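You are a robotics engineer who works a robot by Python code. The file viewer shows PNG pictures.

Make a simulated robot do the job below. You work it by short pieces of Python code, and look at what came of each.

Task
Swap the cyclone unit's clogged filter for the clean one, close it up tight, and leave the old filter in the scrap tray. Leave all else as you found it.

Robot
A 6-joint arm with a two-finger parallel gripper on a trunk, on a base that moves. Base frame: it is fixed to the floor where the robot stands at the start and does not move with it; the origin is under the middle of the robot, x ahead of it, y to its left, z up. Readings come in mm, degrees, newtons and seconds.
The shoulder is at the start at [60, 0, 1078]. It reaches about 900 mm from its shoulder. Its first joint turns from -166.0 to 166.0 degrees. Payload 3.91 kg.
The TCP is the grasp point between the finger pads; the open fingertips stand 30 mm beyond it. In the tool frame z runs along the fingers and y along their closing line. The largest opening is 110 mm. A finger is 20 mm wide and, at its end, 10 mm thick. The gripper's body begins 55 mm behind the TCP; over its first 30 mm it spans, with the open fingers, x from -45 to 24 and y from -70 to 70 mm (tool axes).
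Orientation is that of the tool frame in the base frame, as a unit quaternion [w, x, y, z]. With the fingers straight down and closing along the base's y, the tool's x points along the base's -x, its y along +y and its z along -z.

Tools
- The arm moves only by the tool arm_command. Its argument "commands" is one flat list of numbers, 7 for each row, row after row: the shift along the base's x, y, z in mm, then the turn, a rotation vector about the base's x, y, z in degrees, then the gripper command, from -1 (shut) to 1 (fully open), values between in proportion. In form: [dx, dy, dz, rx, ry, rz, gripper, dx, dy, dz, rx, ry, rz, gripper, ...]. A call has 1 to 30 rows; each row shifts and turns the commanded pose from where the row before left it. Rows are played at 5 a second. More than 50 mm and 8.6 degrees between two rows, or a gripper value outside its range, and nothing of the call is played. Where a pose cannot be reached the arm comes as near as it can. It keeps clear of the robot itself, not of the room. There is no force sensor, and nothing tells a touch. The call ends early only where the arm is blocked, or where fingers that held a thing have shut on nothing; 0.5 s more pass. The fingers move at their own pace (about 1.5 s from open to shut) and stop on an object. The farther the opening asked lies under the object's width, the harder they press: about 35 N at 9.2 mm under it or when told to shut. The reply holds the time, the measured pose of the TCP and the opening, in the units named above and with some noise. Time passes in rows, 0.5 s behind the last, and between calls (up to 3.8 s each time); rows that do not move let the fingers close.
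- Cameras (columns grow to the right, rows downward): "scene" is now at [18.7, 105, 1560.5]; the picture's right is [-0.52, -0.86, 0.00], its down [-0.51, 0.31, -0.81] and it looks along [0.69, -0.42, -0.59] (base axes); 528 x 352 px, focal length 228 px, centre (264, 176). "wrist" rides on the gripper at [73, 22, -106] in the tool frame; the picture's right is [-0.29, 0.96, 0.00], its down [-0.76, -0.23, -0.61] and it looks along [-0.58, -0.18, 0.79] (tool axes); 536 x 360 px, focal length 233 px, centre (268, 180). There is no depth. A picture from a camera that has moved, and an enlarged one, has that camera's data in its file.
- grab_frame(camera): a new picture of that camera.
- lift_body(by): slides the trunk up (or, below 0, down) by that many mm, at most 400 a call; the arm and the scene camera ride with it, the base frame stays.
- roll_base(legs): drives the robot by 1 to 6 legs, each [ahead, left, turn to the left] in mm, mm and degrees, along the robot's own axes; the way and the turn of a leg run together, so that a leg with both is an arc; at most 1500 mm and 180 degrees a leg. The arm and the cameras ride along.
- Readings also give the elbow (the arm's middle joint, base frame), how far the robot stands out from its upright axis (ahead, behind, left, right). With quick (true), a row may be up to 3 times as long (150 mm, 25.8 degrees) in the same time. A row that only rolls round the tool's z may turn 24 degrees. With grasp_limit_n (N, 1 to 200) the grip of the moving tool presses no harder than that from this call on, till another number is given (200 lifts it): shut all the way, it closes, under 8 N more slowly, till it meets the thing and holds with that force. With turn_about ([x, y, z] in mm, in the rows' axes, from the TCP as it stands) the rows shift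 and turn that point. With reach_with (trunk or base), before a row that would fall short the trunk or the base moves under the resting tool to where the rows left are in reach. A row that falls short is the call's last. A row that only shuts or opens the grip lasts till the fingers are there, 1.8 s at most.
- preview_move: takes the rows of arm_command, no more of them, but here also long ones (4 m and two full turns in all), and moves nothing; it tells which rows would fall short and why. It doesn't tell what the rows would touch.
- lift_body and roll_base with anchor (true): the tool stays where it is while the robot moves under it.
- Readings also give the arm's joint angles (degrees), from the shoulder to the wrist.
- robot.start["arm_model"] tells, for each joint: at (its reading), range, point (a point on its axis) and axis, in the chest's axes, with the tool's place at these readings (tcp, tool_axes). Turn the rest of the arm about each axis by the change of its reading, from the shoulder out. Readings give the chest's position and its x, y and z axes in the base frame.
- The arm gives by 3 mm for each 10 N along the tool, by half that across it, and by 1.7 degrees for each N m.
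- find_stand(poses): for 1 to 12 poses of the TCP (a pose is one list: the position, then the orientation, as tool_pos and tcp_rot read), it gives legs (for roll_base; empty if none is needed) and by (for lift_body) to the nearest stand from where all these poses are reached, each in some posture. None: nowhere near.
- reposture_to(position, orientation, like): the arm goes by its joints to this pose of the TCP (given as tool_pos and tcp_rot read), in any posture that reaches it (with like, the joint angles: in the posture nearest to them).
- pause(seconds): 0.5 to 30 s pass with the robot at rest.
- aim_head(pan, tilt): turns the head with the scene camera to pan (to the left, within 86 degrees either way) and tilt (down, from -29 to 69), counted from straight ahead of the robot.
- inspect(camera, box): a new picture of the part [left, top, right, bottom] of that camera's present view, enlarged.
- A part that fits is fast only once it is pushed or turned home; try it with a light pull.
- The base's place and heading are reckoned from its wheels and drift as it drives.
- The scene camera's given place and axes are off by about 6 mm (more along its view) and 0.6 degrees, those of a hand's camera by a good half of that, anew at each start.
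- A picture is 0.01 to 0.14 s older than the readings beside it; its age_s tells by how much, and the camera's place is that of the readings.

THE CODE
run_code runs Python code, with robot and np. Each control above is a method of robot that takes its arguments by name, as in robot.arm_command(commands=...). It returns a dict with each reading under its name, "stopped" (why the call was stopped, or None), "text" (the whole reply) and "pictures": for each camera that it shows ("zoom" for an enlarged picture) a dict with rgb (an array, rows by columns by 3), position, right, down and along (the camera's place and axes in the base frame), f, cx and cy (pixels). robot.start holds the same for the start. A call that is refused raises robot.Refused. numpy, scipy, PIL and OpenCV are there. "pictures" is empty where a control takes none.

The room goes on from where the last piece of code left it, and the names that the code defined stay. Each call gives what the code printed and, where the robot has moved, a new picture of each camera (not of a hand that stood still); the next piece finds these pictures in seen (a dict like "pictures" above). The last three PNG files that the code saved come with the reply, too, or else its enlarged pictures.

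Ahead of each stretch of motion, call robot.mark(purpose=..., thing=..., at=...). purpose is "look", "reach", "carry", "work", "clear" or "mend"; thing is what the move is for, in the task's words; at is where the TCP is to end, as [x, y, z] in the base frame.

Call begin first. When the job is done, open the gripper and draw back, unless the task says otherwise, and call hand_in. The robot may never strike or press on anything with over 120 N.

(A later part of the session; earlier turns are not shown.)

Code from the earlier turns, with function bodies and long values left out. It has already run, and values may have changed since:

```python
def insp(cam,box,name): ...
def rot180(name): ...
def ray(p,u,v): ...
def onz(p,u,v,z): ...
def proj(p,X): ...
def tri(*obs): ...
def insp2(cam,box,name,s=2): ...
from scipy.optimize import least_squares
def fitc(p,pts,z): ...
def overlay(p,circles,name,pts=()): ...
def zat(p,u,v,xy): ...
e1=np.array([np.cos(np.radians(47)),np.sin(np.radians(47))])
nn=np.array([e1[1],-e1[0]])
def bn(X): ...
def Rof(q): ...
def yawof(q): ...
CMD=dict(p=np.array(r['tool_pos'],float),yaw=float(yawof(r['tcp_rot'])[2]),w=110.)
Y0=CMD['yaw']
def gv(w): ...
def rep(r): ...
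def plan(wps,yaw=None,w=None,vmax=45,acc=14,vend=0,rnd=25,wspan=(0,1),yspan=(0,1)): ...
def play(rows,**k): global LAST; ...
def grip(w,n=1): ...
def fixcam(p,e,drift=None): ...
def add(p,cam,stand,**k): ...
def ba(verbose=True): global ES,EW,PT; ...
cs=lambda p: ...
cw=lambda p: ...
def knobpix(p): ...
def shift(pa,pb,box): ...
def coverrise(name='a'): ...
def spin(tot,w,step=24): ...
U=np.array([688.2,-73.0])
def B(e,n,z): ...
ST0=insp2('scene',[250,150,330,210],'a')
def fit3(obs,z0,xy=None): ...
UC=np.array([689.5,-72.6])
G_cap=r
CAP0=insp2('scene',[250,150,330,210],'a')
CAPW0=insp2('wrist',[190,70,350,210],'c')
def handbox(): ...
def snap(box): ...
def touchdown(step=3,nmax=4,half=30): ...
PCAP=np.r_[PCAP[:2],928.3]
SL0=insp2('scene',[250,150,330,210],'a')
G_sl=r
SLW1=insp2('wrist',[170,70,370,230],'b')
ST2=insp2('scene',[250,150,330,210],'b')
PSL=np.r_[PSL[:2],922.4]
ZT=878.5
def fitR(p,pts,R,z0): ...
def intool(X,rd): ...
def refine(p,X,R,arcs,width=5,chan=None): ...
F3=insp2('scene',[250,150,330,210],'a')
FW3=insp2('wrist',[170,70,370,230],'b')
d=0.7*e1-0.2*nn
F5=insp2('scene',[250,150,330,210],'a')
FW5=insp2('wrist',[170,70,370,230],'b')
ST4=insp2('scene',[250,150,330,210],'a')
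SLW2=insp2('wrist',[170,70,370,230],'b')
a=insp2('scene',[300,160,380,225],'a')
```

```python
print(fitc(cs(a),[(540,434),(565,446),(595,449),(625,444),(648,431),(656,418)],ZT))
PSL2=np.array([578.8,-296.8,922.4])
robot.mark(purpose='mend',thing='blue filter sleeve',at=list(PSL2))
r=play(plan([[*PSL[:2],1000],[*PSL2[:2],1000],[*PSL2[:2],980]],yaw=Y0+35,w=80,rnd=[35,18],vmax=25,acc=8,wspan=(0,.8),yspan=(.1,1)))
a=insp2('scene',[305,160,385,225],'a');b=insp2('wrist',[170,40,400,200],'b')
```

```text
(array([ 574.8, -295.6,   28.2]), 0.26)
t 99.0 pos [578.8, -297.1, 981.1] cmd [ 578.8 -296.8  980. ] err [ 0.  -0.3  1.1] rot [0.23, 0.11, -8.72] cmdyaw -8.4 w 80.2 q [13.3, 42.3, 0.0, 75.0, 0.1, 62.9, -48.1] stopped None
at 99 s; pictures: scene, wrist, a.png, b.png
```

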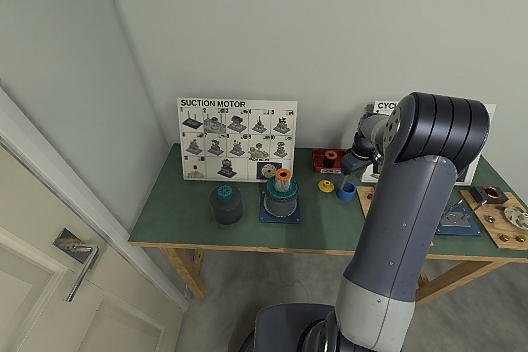

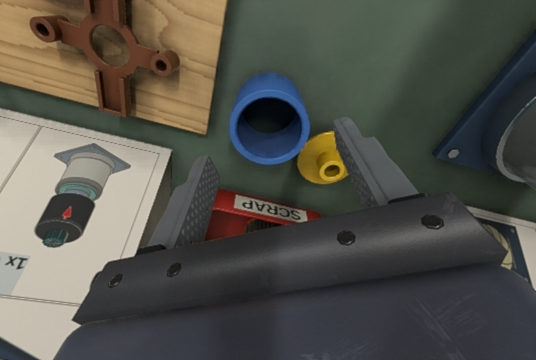

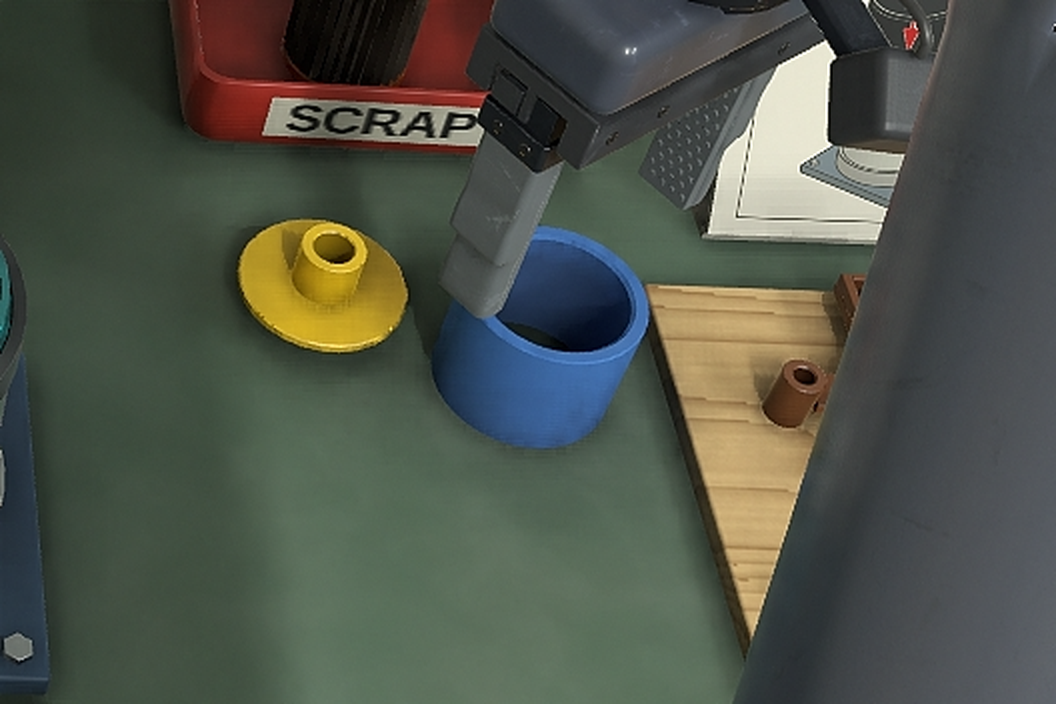

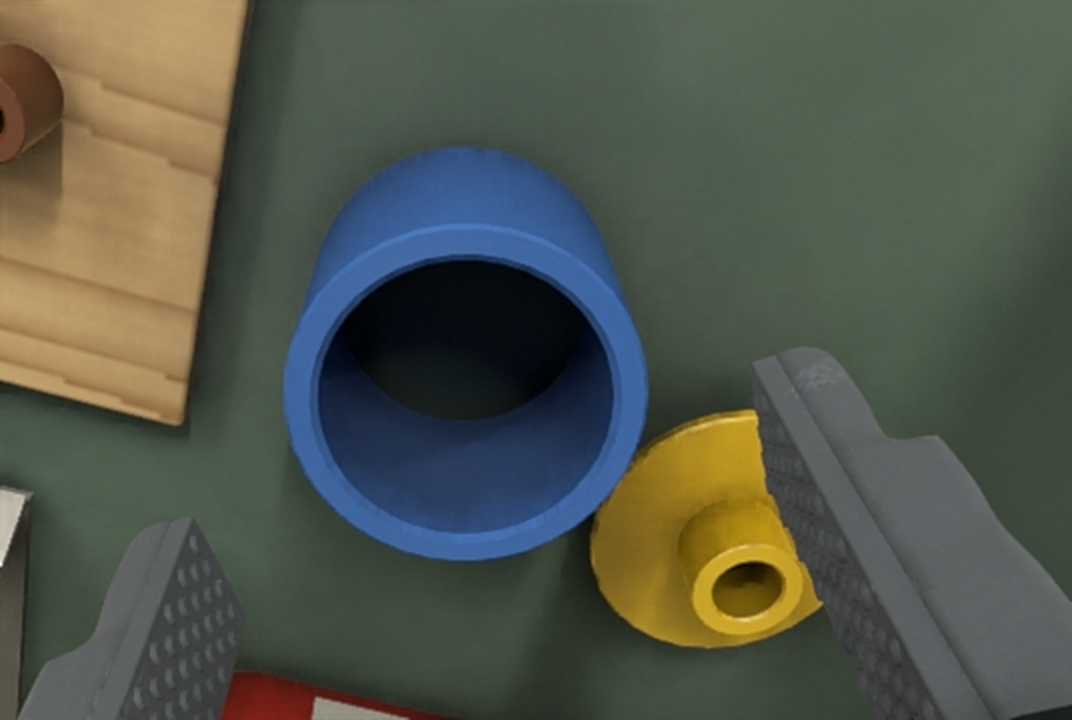

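```python
ps=[(284,392),(648,390),(467,224),(467,561),(335,275),(597,275),(340,515),(595,513)]
po=[(305,475),(795,475),(550,280),(552,671),(385,340),(380,620)]
xo=fitR(cw(SLW1),po,29.5,1052);xn=fitR(cw(b),ps,29.5,925)
print(xo,intool(xo,G_sl),xn,intool(xn,r));c_,_=fitc(cw(b),ps,xo[2]-127.6);print(c_)
print('cap',tri((cs(a),335,248),(cw(b),748,590)),onz(cw(b),748,590,914.5))
dd=(c_[:2]+xn[:2])/2-np.array(r['tool_pos'][:2]);print(dd)
PSL2[:2]+=dd
robot.mark(purpose='reach',thing='blue filter sleeve',at=list(PSL2))
r=play(plan([PSL2],acc=9))
b=insp2('wrist',[170,70,370,230],'b')
```

```text
[ 688.8  -74.2 1051.5] [-2.2 -1.6 -0.4] [ 577.5 -297.5  926. ] [ 1.1 -0.8 55.1]
[ 578.4 -297.9   29.9]
cap (array([ 641.8, -265.6,  912.9]), [0.8, 0.8]) [ 641.5 -265.9  914.5]
[-0.9 -0.6]
t 100.5 pos [577.0, -297.0, 922.7] cmd [ 577.9 -297.4  922.4] err [-0.9  0.4  0.3] rot [0.23, 0.11, -8.72] cmdyaw -8.4 w 80.2 q [13.5, 47.6, 0.0, 77.2, 0.1, 55.3, -48.3] stopped None
at 101 s; pictures: scene, wrist, b.png
```

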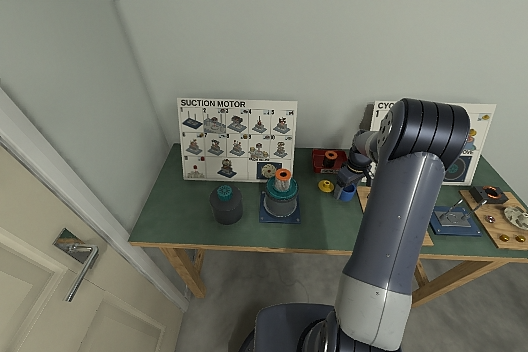

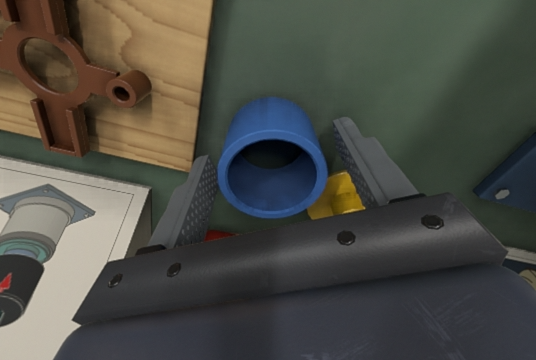

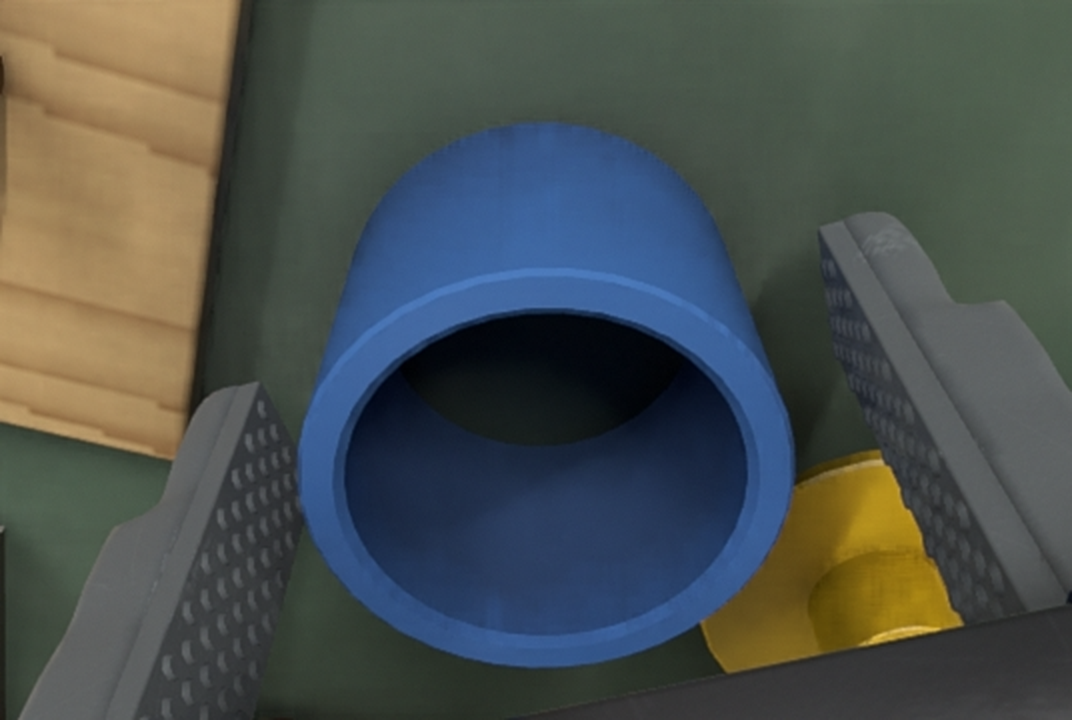

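```python
r=play(grip(0))
SLW2=insp2('wrist',[170,70,370,230],'c')
if 55<r['grip_width']<61:
    T=UC+1.0*nn
    robot.mark(purpose='carry',thing='blue filter sleeve',at=[*T,1050])
    r=play(plan([[*PSL2[:2],1160],[*T,1160],[*T,1103]],yaw=Y0,rnd=[100,35],vmax=36,acc=9,yspan=(.15,.85)))
    SL3=insp2('scene',[258,148,318,200],'a');SLW3=insp2('wrist',[170,60,370,220],'b')
```

```text
t 102.0 pos [576.9, -297.3, 923.1] cmd [ 577.9 -297.4  922.4] err [-1.   0.1  0.7] rot [0.11, 0.0, -8.26] cmdyaw -8.4 w 58.7 q [13.5, 47.6, 0.0, 77.2, 0.0, 55.2, -48.6] stopped None
t 106.5 pos [689.4, -74.5, 1104.7] cmd [ 690.2  -73.3 1103. ] err [-0.8 -1.2  1.7] rot [0.0, 0.12, -43.33] cmdyaw -43.4 w 58.6 q [-16.0, 24.1, 0.0, 80.2, 0.1, 75.8, 16.1] stopped None
at 107 s; pictures: scene, wrist, c.png, a.png, b.png
```

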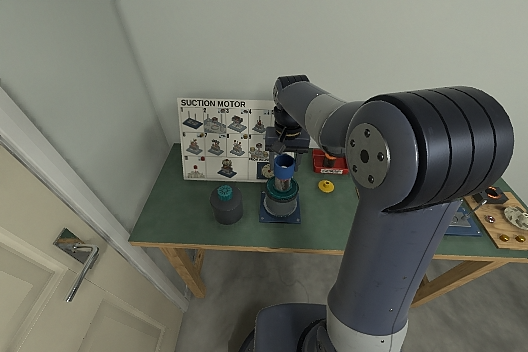

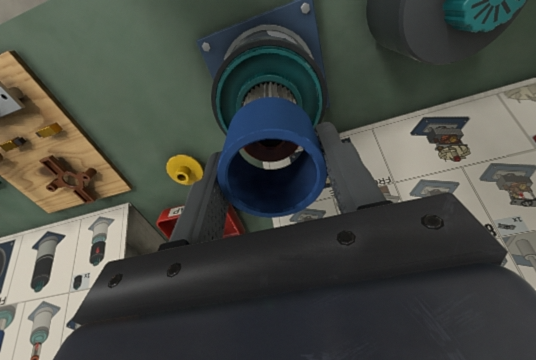

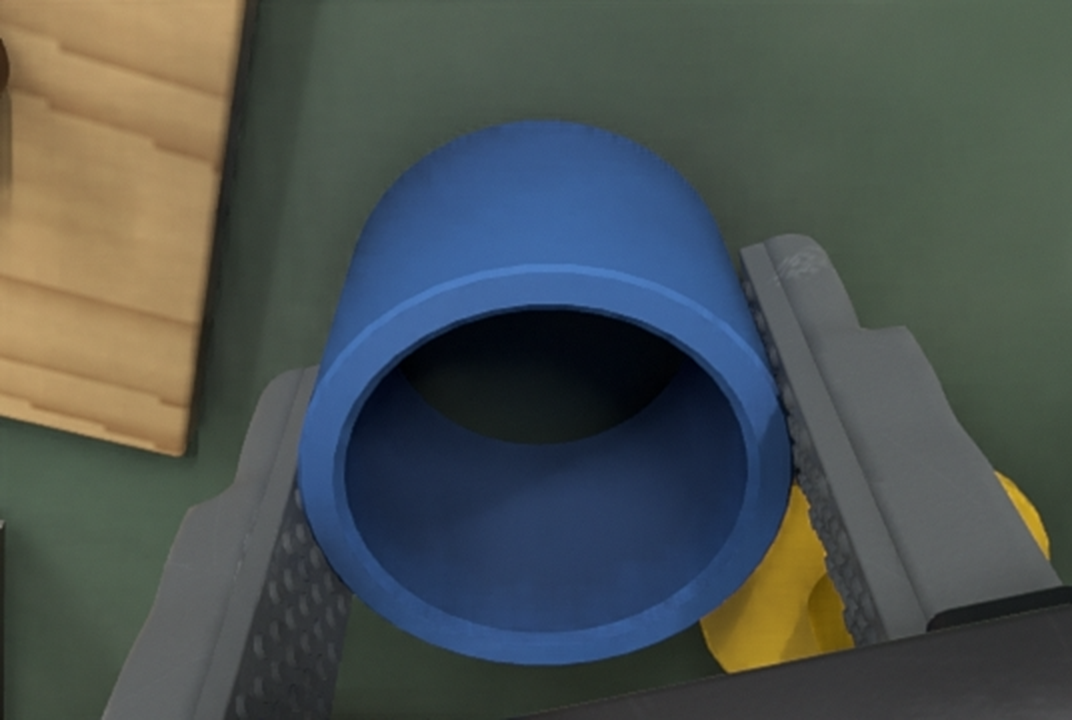

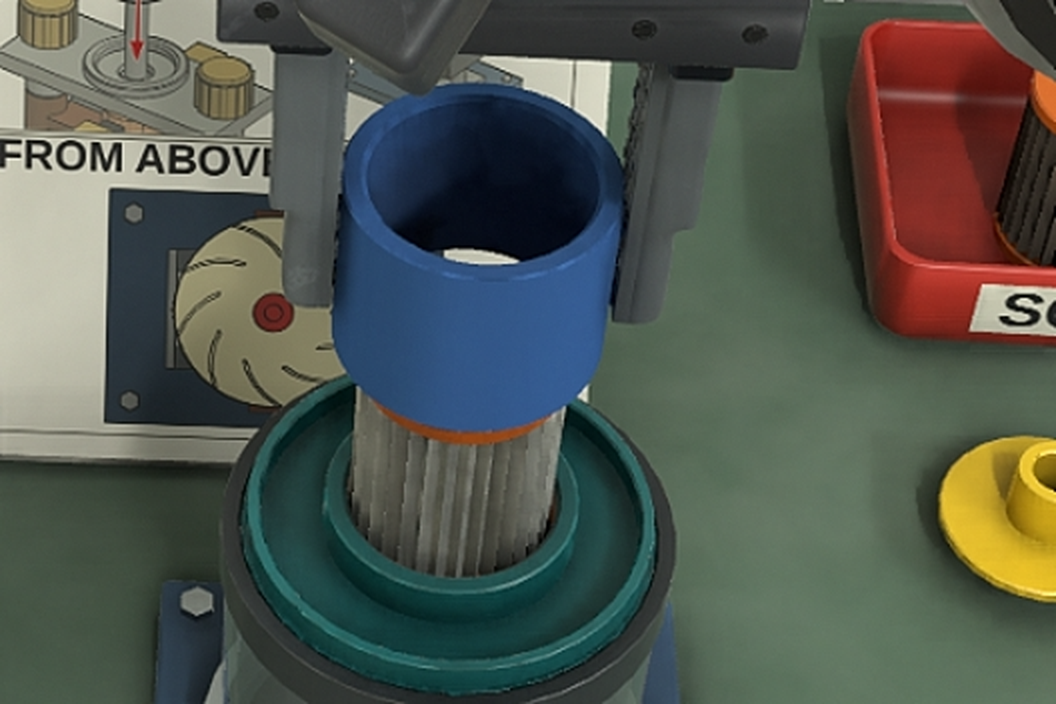

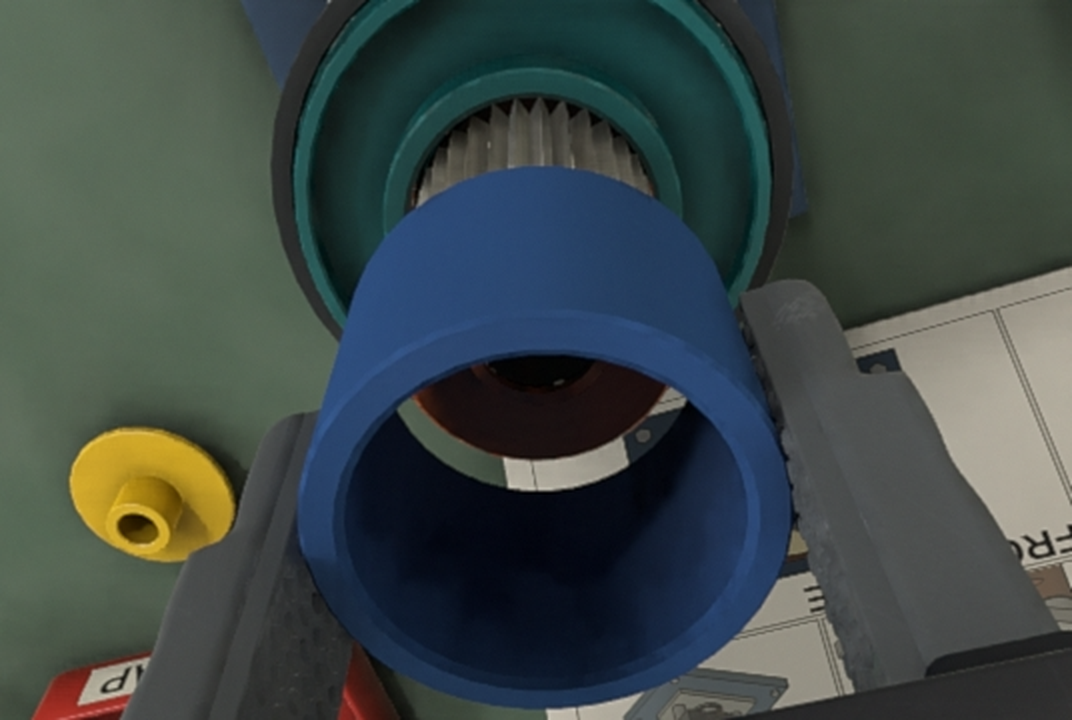

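```python
def fitfix(p,pts,z,R):
    P=np.array([onz(p,u,v,z)[:2] for u,v in pts])
    s=least_squares(lambda q:np.linalg.norm(P-q,axis=1)-R,U);return s.x
fr=[(415,397),(440,428),(480,450),(535,459),(590,449),(635,425),(665,390)]
sb=[(398,412),(430,452),(480,481),(540,491),(600,480),(650,448),(686,402)]
so=[(368,262),(410,210),(470,176),(540,166),(610,176),(670,210),(716,268)]
ss=[(332,325),(345,365),(380,406),(420,425),(465,432),(520,424),(570,400),(598,362)]
f_w=fitfix(cw(SLW3),fr,1052.3,23.6)
f_s=fitc(cs(ST4),[(356,283),(541,290),(448,216),(400,230),(500,232)],1052.3)
print('filter',f_w,fitc(cw(SLW3),fr,1052.3),f_s)
for z in (1058,1059,1060,1061):
    print(z,bn(fitfix(cw(SLW3),sb,z+.8,24.6)-f_w),bn(fitfix(cw(SLW3),so,z+.8,29.5)-f_w),bn(fitfix(cs(SL3),ss,z+.8,29.3)-f_s[0][:2]))
```

```text
filter [688.3 -74.1] (array([688.4, -74.3,  23.4]), 0.18) (array([689.5, -73.7,  23.5]), 0.62)
1058 [-0.1  1.3] [0.2 0. ] [0.5 1.2]
1059 [0.1 0.5] [ 0.3 -0.2] [0.6 0.3]
1060 [ 0.3 -0.2] [ 0.4 -0.5] [ 0.6 -0.5]
1061 [ 0.5 -0.9] [ 0.4 -0.8] [ 0.7 -1.4]
at 107 s; pictures: none, as the robot has not moved
```

```python
d=-0.2*e1+0.1*nn
robot.mark(purpose='work',thing='blue filter sleeve',at=[*(CMD['p'][:2]+d),1050])
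r=play([[*d,-3,0,0,0,-1],[0,0,-4,0,0,0,-1],[0,0,-5,0,0,0,-1]])
if r['tool_pos'][2]-CMD['p'][2]<3.3:
    r=play(plan([[*CMD['p'][:2],1050]],vmax=12,acc=5)+[[0,0,-1.75,0,0,0,-1]]*2)
a=insp2('scene',[250,150,330,210],'a');b=insp2('wrist',[170,70,370,230],'b')
print(shift(SL0,a,(345,330,540,500)),shift(SL0,a,(405,250,500,335)))
```

```text
t 107.6 pos [689.7, -74.0, 1093.8] cmd [ 690.2  -73.5 1091. ] err [-0.5 -0.5  2.8] rot [0.0, 0.12, -43.33] cmdyaw -43.4 w 58.6 q [-16.0, 24.7, 0.0, 81.6, 0.0, 73.8, 16.0] stopped None
t 109.2 pos [689.8, -73.2, 1050.4] cmd [ 690.2  -73.5 1046.5] err [-0.4  0.3  3.9] rot [0.23, 0.12, -43.28] cmdyaw -43.4 w 58.6 q [-15.9, 27.6, 0.0, 85.4, 0.3, 67.2, 15.8] stopped None
(-3, -0.21, 0.946) (-2, -0.79, 0.978)
at 109 s; pictures: scene, wrist, a.png, b.png
```

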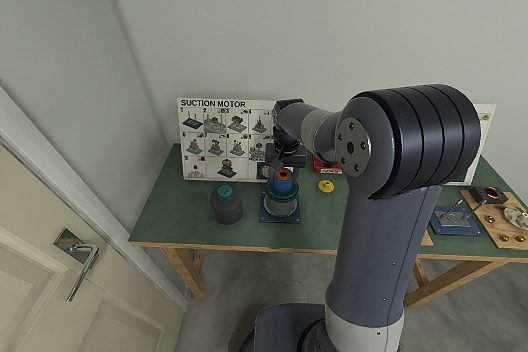

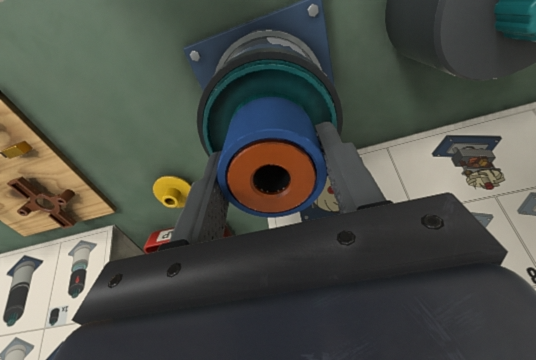

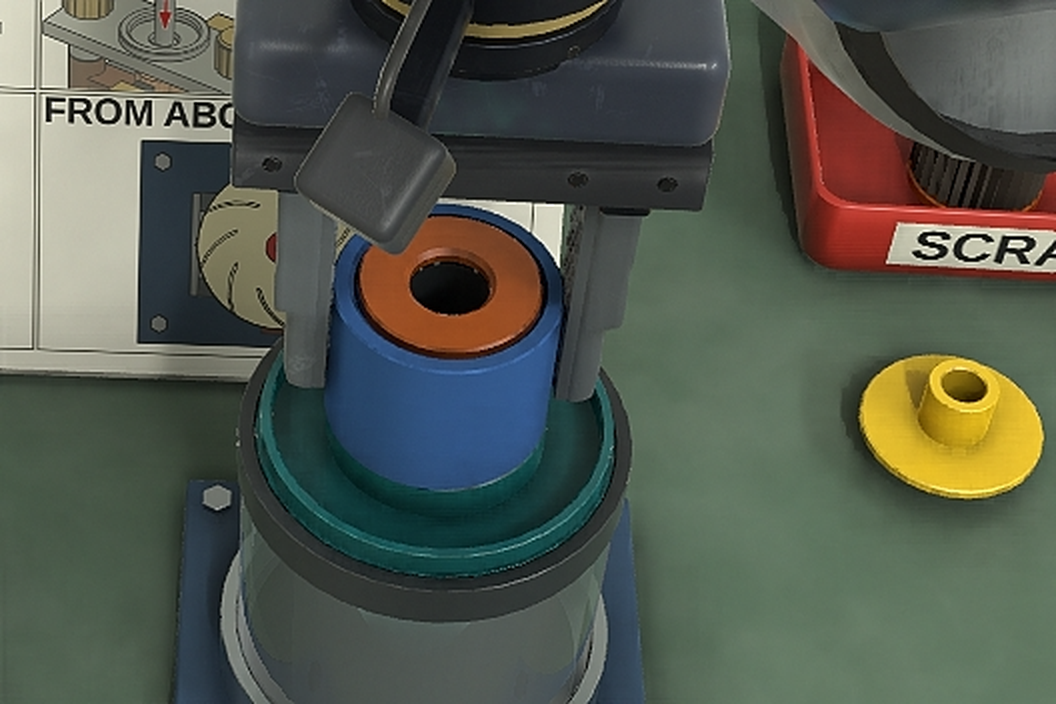

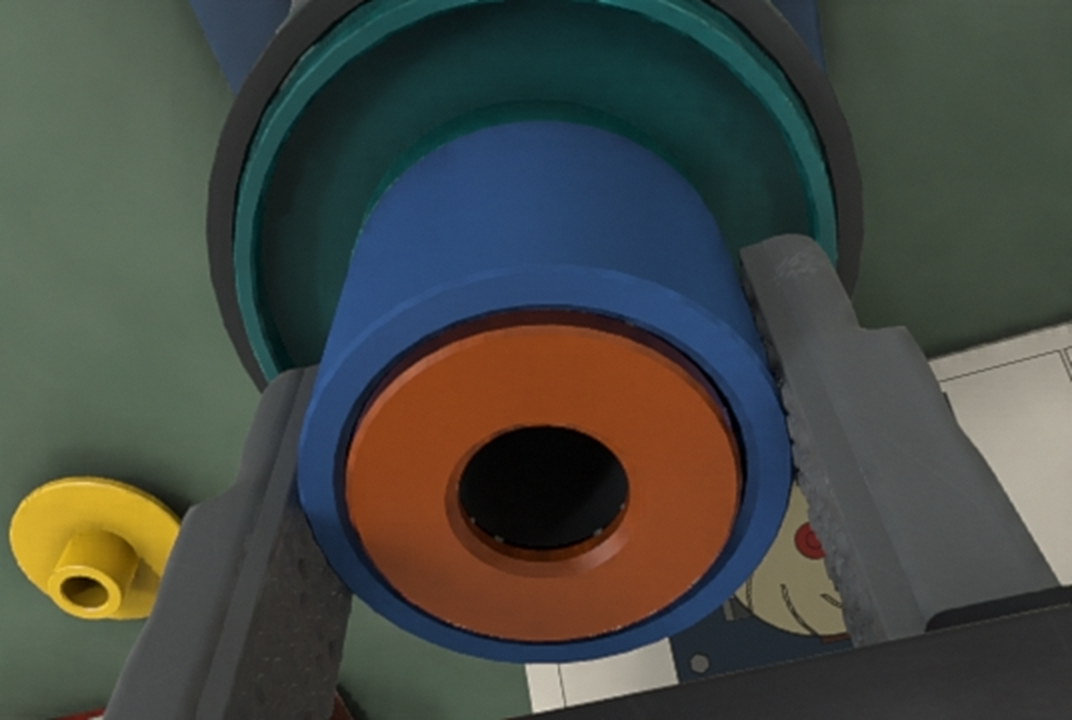

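```python
print(onz(cs(a),965,382,914.3),onz(cs(SL0),964,396,914.3))
PCAP2=PCAP+np.r_[(onz(cs(a),965,382,914.3)-onz(cs(SL0),964,396,914.3))[:2],0];print(PCAP2)
robot.mark(purpose='clear',thing='blue filter sleeve',at=[*CMD['p'][:2],1049.5])
r=play([[0,0,2.8,0,0,0,-1]]+grip(78))
robot.mark(purpose='reach',thing='yellow filter cap',at=list(PCAP2))
r=play(plan([[*CMD['p'][:2],1135],[*PCAP2[:2],1135],[*PCAP2[:2],962]],w=42,rnd=[35,80],vmax=38,acc=10,wspan=(.45,.9)))
ST5=insp2('scene',[250,150,330,210],'a');b=insp2('wrist',[190,70,350,210],'b')
```

```text
[ 641.3 -265.   914.3] [ 638.  -260.2  914.3]
[ 642.1 -265.5  928.3]
t 110.1 pos [689.2, -74.0, 1049.8] cmd [ 690.2  -73.5 1049.3] err [-1.  -0.5  0.5] rot [0.23, 0.23, -43.28] cmdyaw -43.4 w 77.5 q [-15.9, 27.5, 0.0, 85.5, 0.3, 67.1, 15.8] stopped None
t 113.7 pos [642.0, -266.3, 963.0] cmd [ 642.1 -265.5  962. ] err [-0.1 -0.8  1. ] rot [0.12, 0.23, -43.33] cmdyaw -43.4 w 43.7 q [5.6, 45.8, 0.0, 72.4, 0.0, 62.0, -5.6] stopped None
at 114 s; pictures: scene, wrist, a.png, b.png
```

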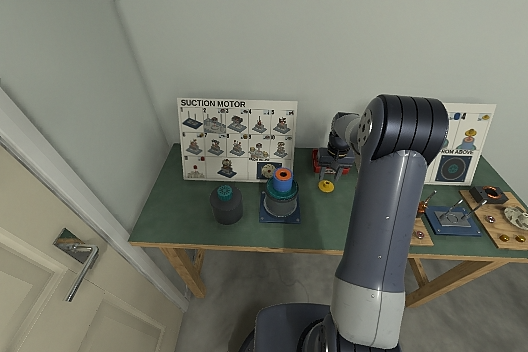

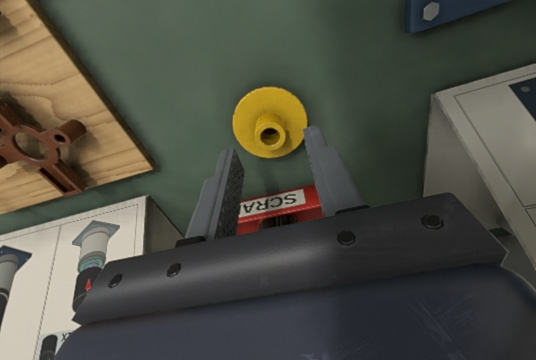

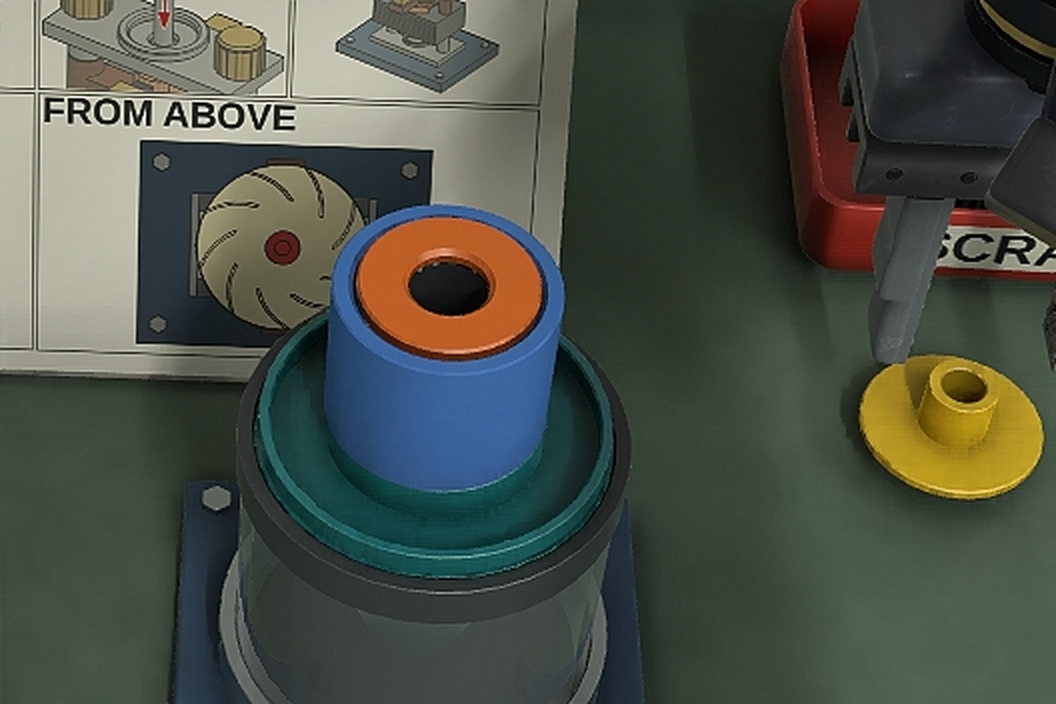

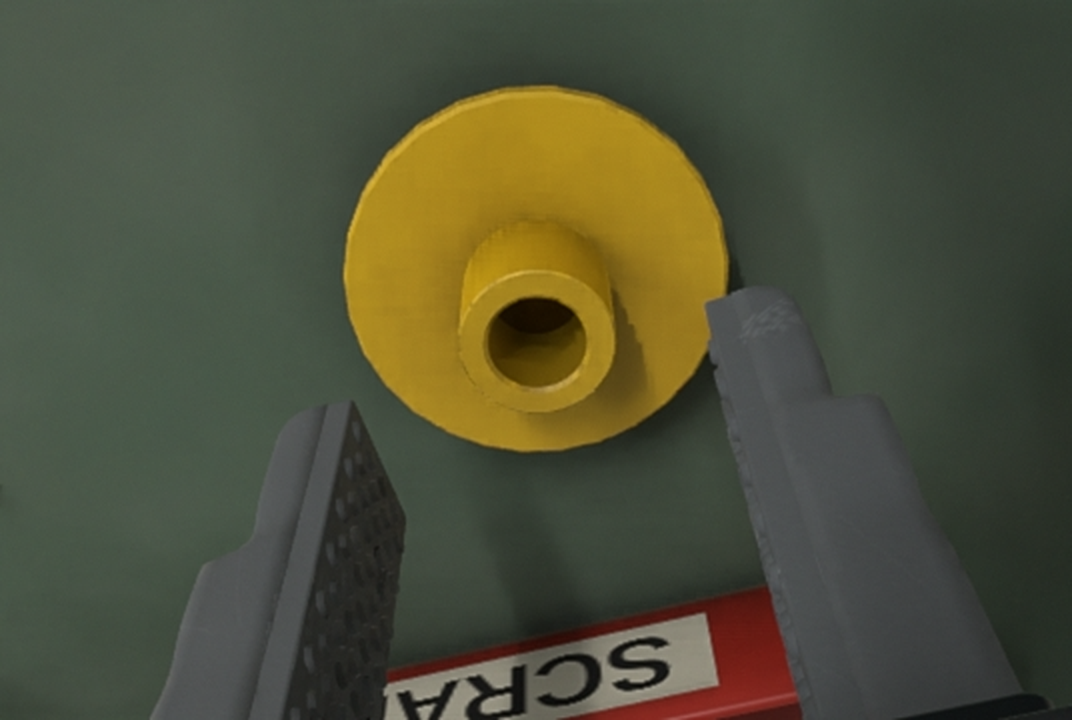

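```python
x=onz(cw(b),537,342,914.8);print(x,intool(x,r),intool(onz(cw(CAPW0),546,477,1076.5),G_cap))
dd=x[:2]-np.array(r['tool_pos'][:2])+0.6*e1;print(dd)
PCAP2[:2]+=dd
r=play(plan([PCAP2],acc=8)+grip(0),grasp_limit_n=30)
CAPW1=insp2('wrist',[190,70,350,210],'c');print(shift(CAPW0,CAPW1,(460,380,630,560)))
if 18<r['grip_width']<24:
    T=UC+0.3*e1
    robot.mark(purpose='carry',thing='yellow filter cap',at=[*T,1089.5])
    r=play(plan([[*PCAP2[:2],1160],[*T,1160],[*T,1107]],rnd=[95,35],vmax=36,acc=9))
    CAP2=insp2('scene',[250,150,330,210],'a');CAPW2=insp2('wrist',[190,70,350,210],'b')
```

```text
[ 640.4 -265.   914.8] [ 1.9 -0.2 48.2] [ 1.4 -0.3 15.2]
[-1.2  1.8]
t 116.0 pos [641.6, -263.6, 928.5] cmd [ 640.9 -263.8  928.3] err [0.7 0.2 0.2] rot [-0.12, 0.0, -43.28] cmdyaw -43.4 w 20.2 q [5.5, 48.4, 0.0, 74.2, -0.1, 57.2, -5.5] stopped None
(2, 4.7, 0.872)
t 119.7 pos [689.3, -71.7, 1108.4] cmd [ 689.7  -72.4 1107. ] err [-0.4  0.7  1.4] rot [-0.12, 0.0, -43.28] cmdyaw -43.4 w 20.2 q [-16.1, 23.7, 0.0, 80.1, -0.1, 76.2, 16.1] stopped None
at 120 s; pictures: scene, wrist, c.png, a.png, b.png
```

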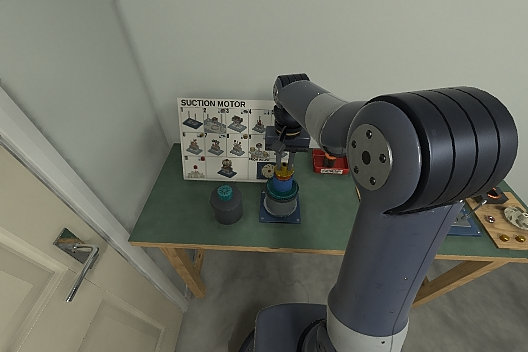

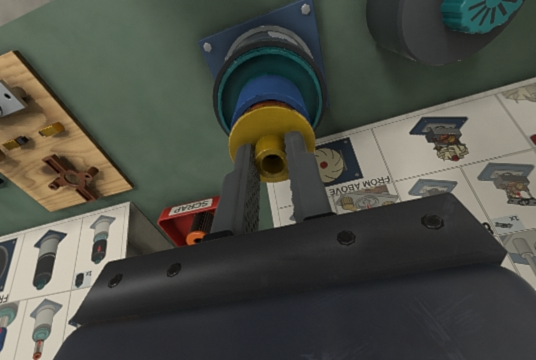

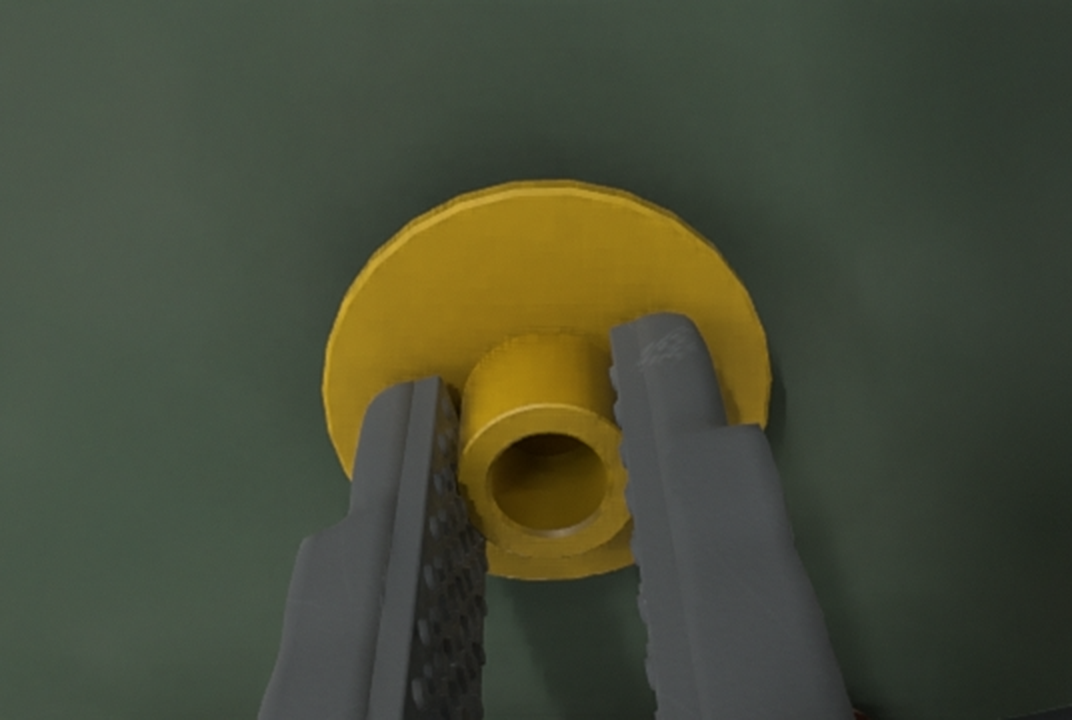

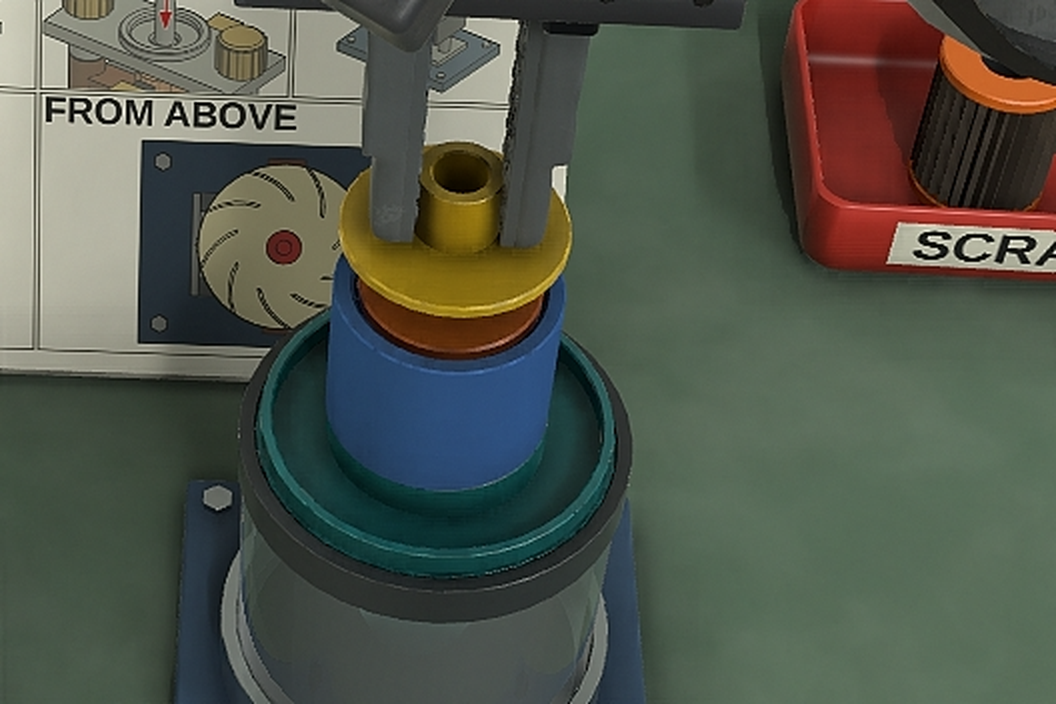

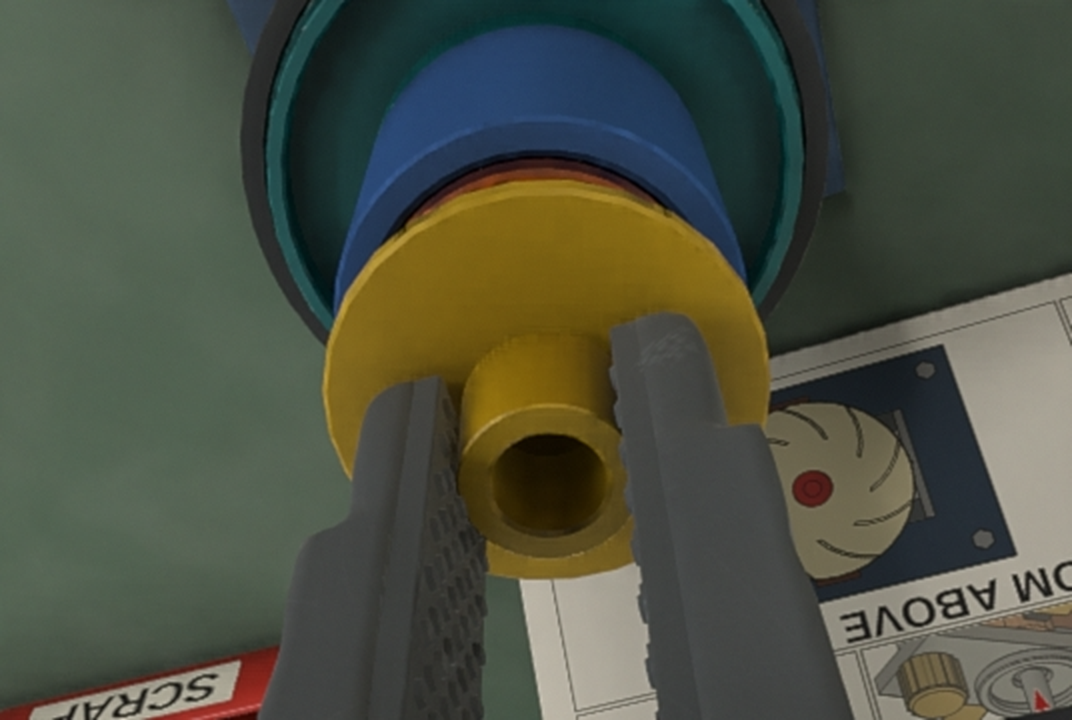

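```python
o=bn(onz(cs(CAP2),462,173,1093.8)-onz(cs(ST0),459,224,1076.3))-[0.4,0.2];print('offset',o)
d=-(o[0]*e1+o[1]*nn)*0.7
robot.mark(purpose='work',thing='yellow filter cap',at=[*(CMD['p'][:2]+d),1089.5])
if np.abs(o).max()<2.5:
    r=play([[*d,-2,0,0,0,-1],[0,0,-3,0,0,0,-1],[0,0,-3.5,0,0,0,-1],[0,0,-3.5,0,0,0,-1]])
    if r['tool_pos'][2]-CMD['p'][2]<3.5:
        r=play([[0,0,-4,0,0,0,-1],[0,0,-4,0,0,0,-1],[0,0,-3.5,0,0,0,-1]])
CAP3=insp2('scene',[250,150,330,210],'a');CAPW3=insp2('wrist',[190,70,350,210],'b')
print(shift(CAP0,CAP3,(425,200,495,300)),shift(CAP0,CAP3,(370,310,540,362)),shift(CAPW1,CAPW3,(460,380,630,560)))
```

```text
offset [0.3 0.3]
t 120.8 pos [689.4, -72.2, 1096.6] cmd [ 689.4  -72.4 1095. ] err [-0.   0.2  1.6] rot [-0.12, 0.0, -43.28] cmdyaw -43.4 w 20.2 q [-16.1, 24.3, 0.0, 81.5, -0.1, 74.2, 16.1] stopped None
t 121.6 pos [688.5, -72.6, 1091.5] cmd [ 689.4  -72.4 1083.5] err [-0.9 -0.2  8. ] rot [-0.23, -0.12, -43.18] cmdyaw -43.4 w 20.2 q [-16.2, 24.7, 0.0, 82.1, -0.1, 73.1, 16.1] stopped None
(-6, -1.58, 0.958) (-5, -1.55, 0.914) (0, 0.81, 0.892)
at 122 s; pictures: scene, wrist, a.png, b.png
```

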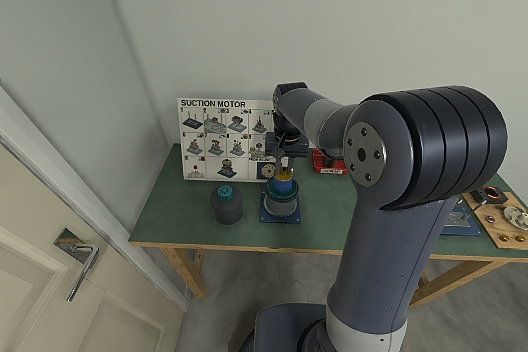

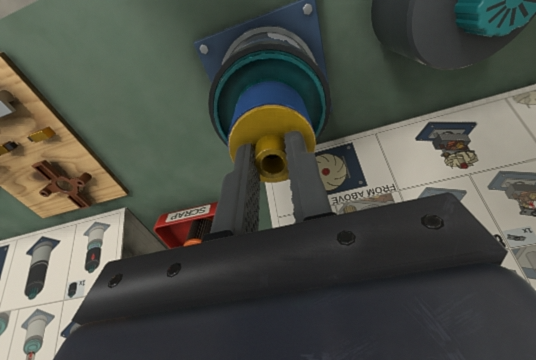

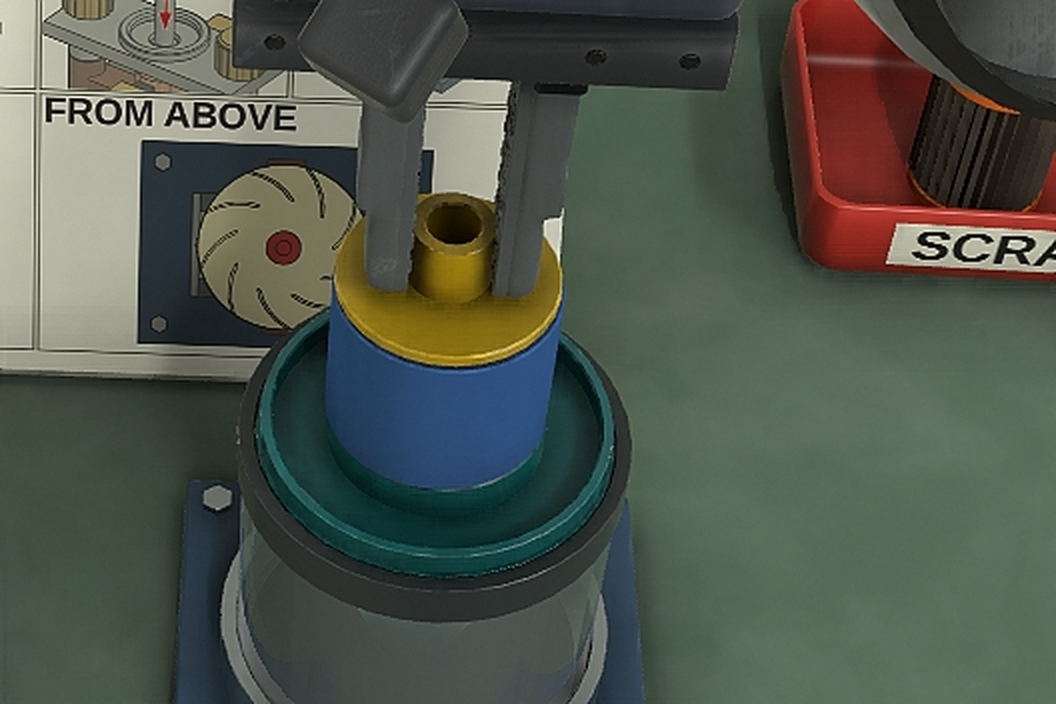

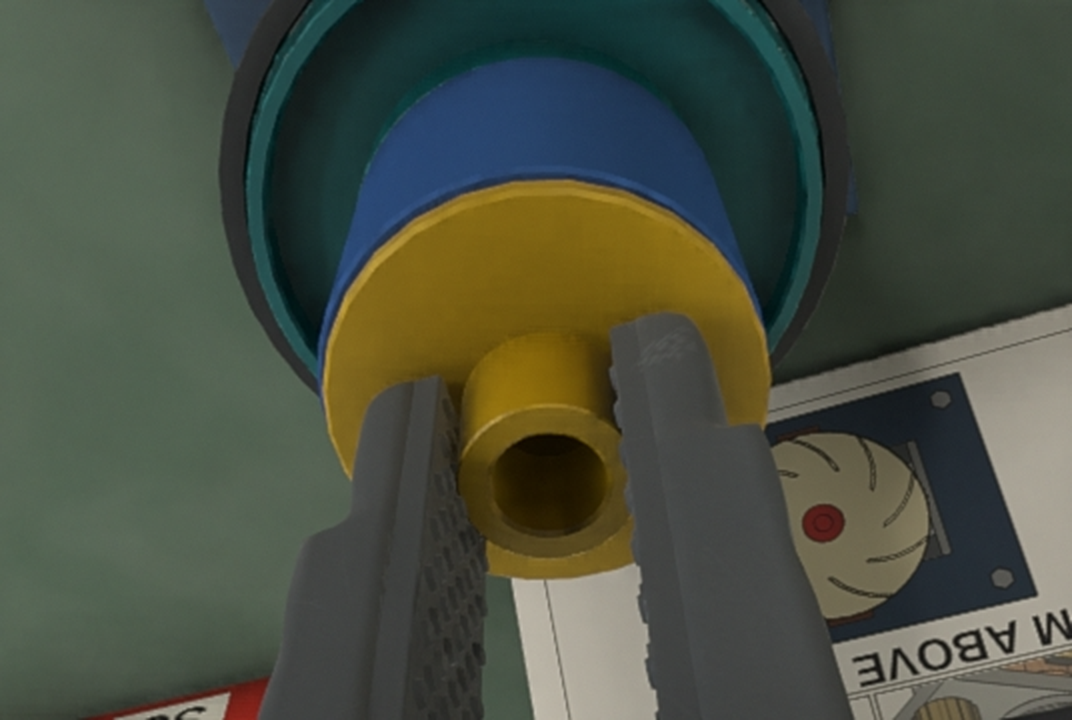

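```python
d=-0.7*e1-0.3*nn
r=play([[0,0,5.5,0,0,0,-1],[*d,3,0,0,0,-1]])
CAP4=insp2('scene',[250,150,330,210],'a')
print(shift(CAP3,CAP4,(425,200,495,300)),shift(CAP0,CAP4,(425,200,495,300)),shift(CAP3,CAP4,(345,420,540,500)))
```

```text
t 122.4 pos [687.7, -73.0, 1092.7] cmd [ 688.7  -72.7 1092. ] err [-1.  -0.3  0.7] rot [-0.12, 0.0, -43.18] cmdyaw -43.4 w 20.2 q [-16.1, 24.4, 0.0, 81.9, -0.1, 73.7, 16.1] stopped None
(3, -6.08, 0.967) (-3, -7.75, 0.958) (0, -0.01, 0.988)
at 122 s; pictures: scene, wrist, a.png
```

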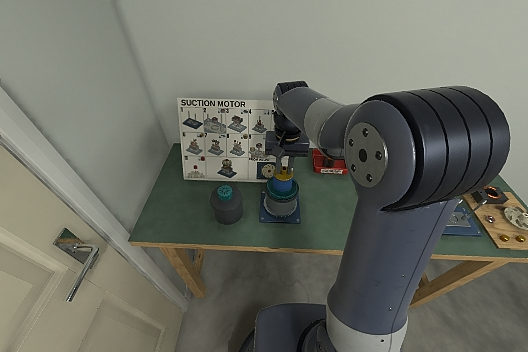

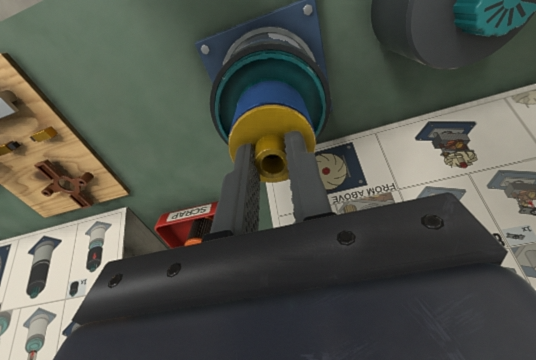

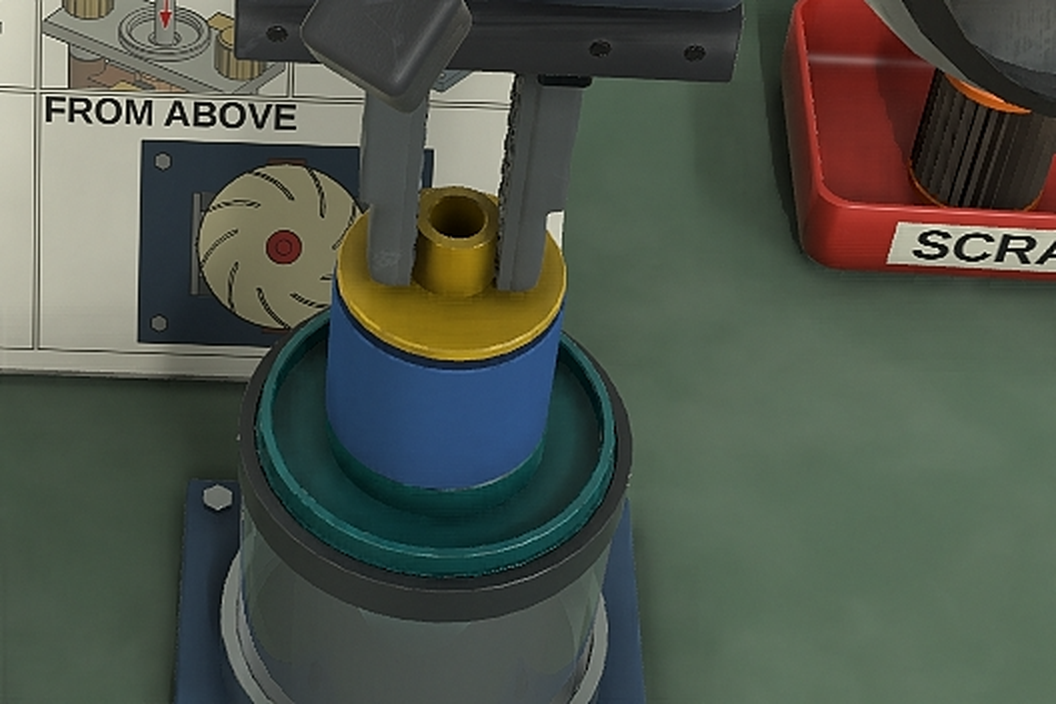

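```python
d=-0.4*e1-0.2*nn
r=play([[*d,-2,0,0,0,-1],[0,0,-4,0,0,0,-1],[0,0,-4.5,0,0,0,-1]])
CAP5=insp2('scene',[250,150,330,210],'c');print(shift(CAP0,CAP5,(425,200,495,300)))
robot.mark(purpose='clear',thing='yellow filter cap',at=[*CMD['p'][:2],1089])
r=play([[0,0,7.5,0,0,0,-1]]+grip(44))
CAP6=insp2('scene',[250,150,330,210],'a');print(shift(ST0,CAP6,(425,200,495,300)),shift(ST0,CAP6,(385,320,520,385)),shift(ST0,CAP6,(345,420,540,500)),shift(ST0,CAP6,(130,135,230,370)))
b=insp2('wrist',[190,70,350,210],'b');c=insp2('scene',[200,175,260,230],'c')
```

```text
t 123.1 pos [688.2, -73.2, 1090.1] cmd [ 688.3  -72.8 1081.5] err [-0.1 -0.4  8.6] rot [0.0, -0.23, -43.18] cmdyaw -43.4 w 20.2 q [-16.1, 24.5, 0.0, 82.4, 0.0, 72.9, 15.9] stopped None
(-2, 0.95, 0.957)
t 124.0 pos [687.8, -73.4, 1091.0] cmd [ 688.3  -72.8 1089. ] err [-0.5 -0.6  2. ] rot [0.0, 0.47, -43.18] cmdyaw -43.4 w 44.2 q [-16.0, 24.6, 0.0, 82.2, 0.0, 73.4, 15.8] stopped None
(-1, 0.39, 0.957) (-1, 0.44, 0.929) (-1, -0.09, 0.976) (0, -0.06, 0.998)
at 124 s; pictures: scene, wrist, a.png, b.png, c.png
```

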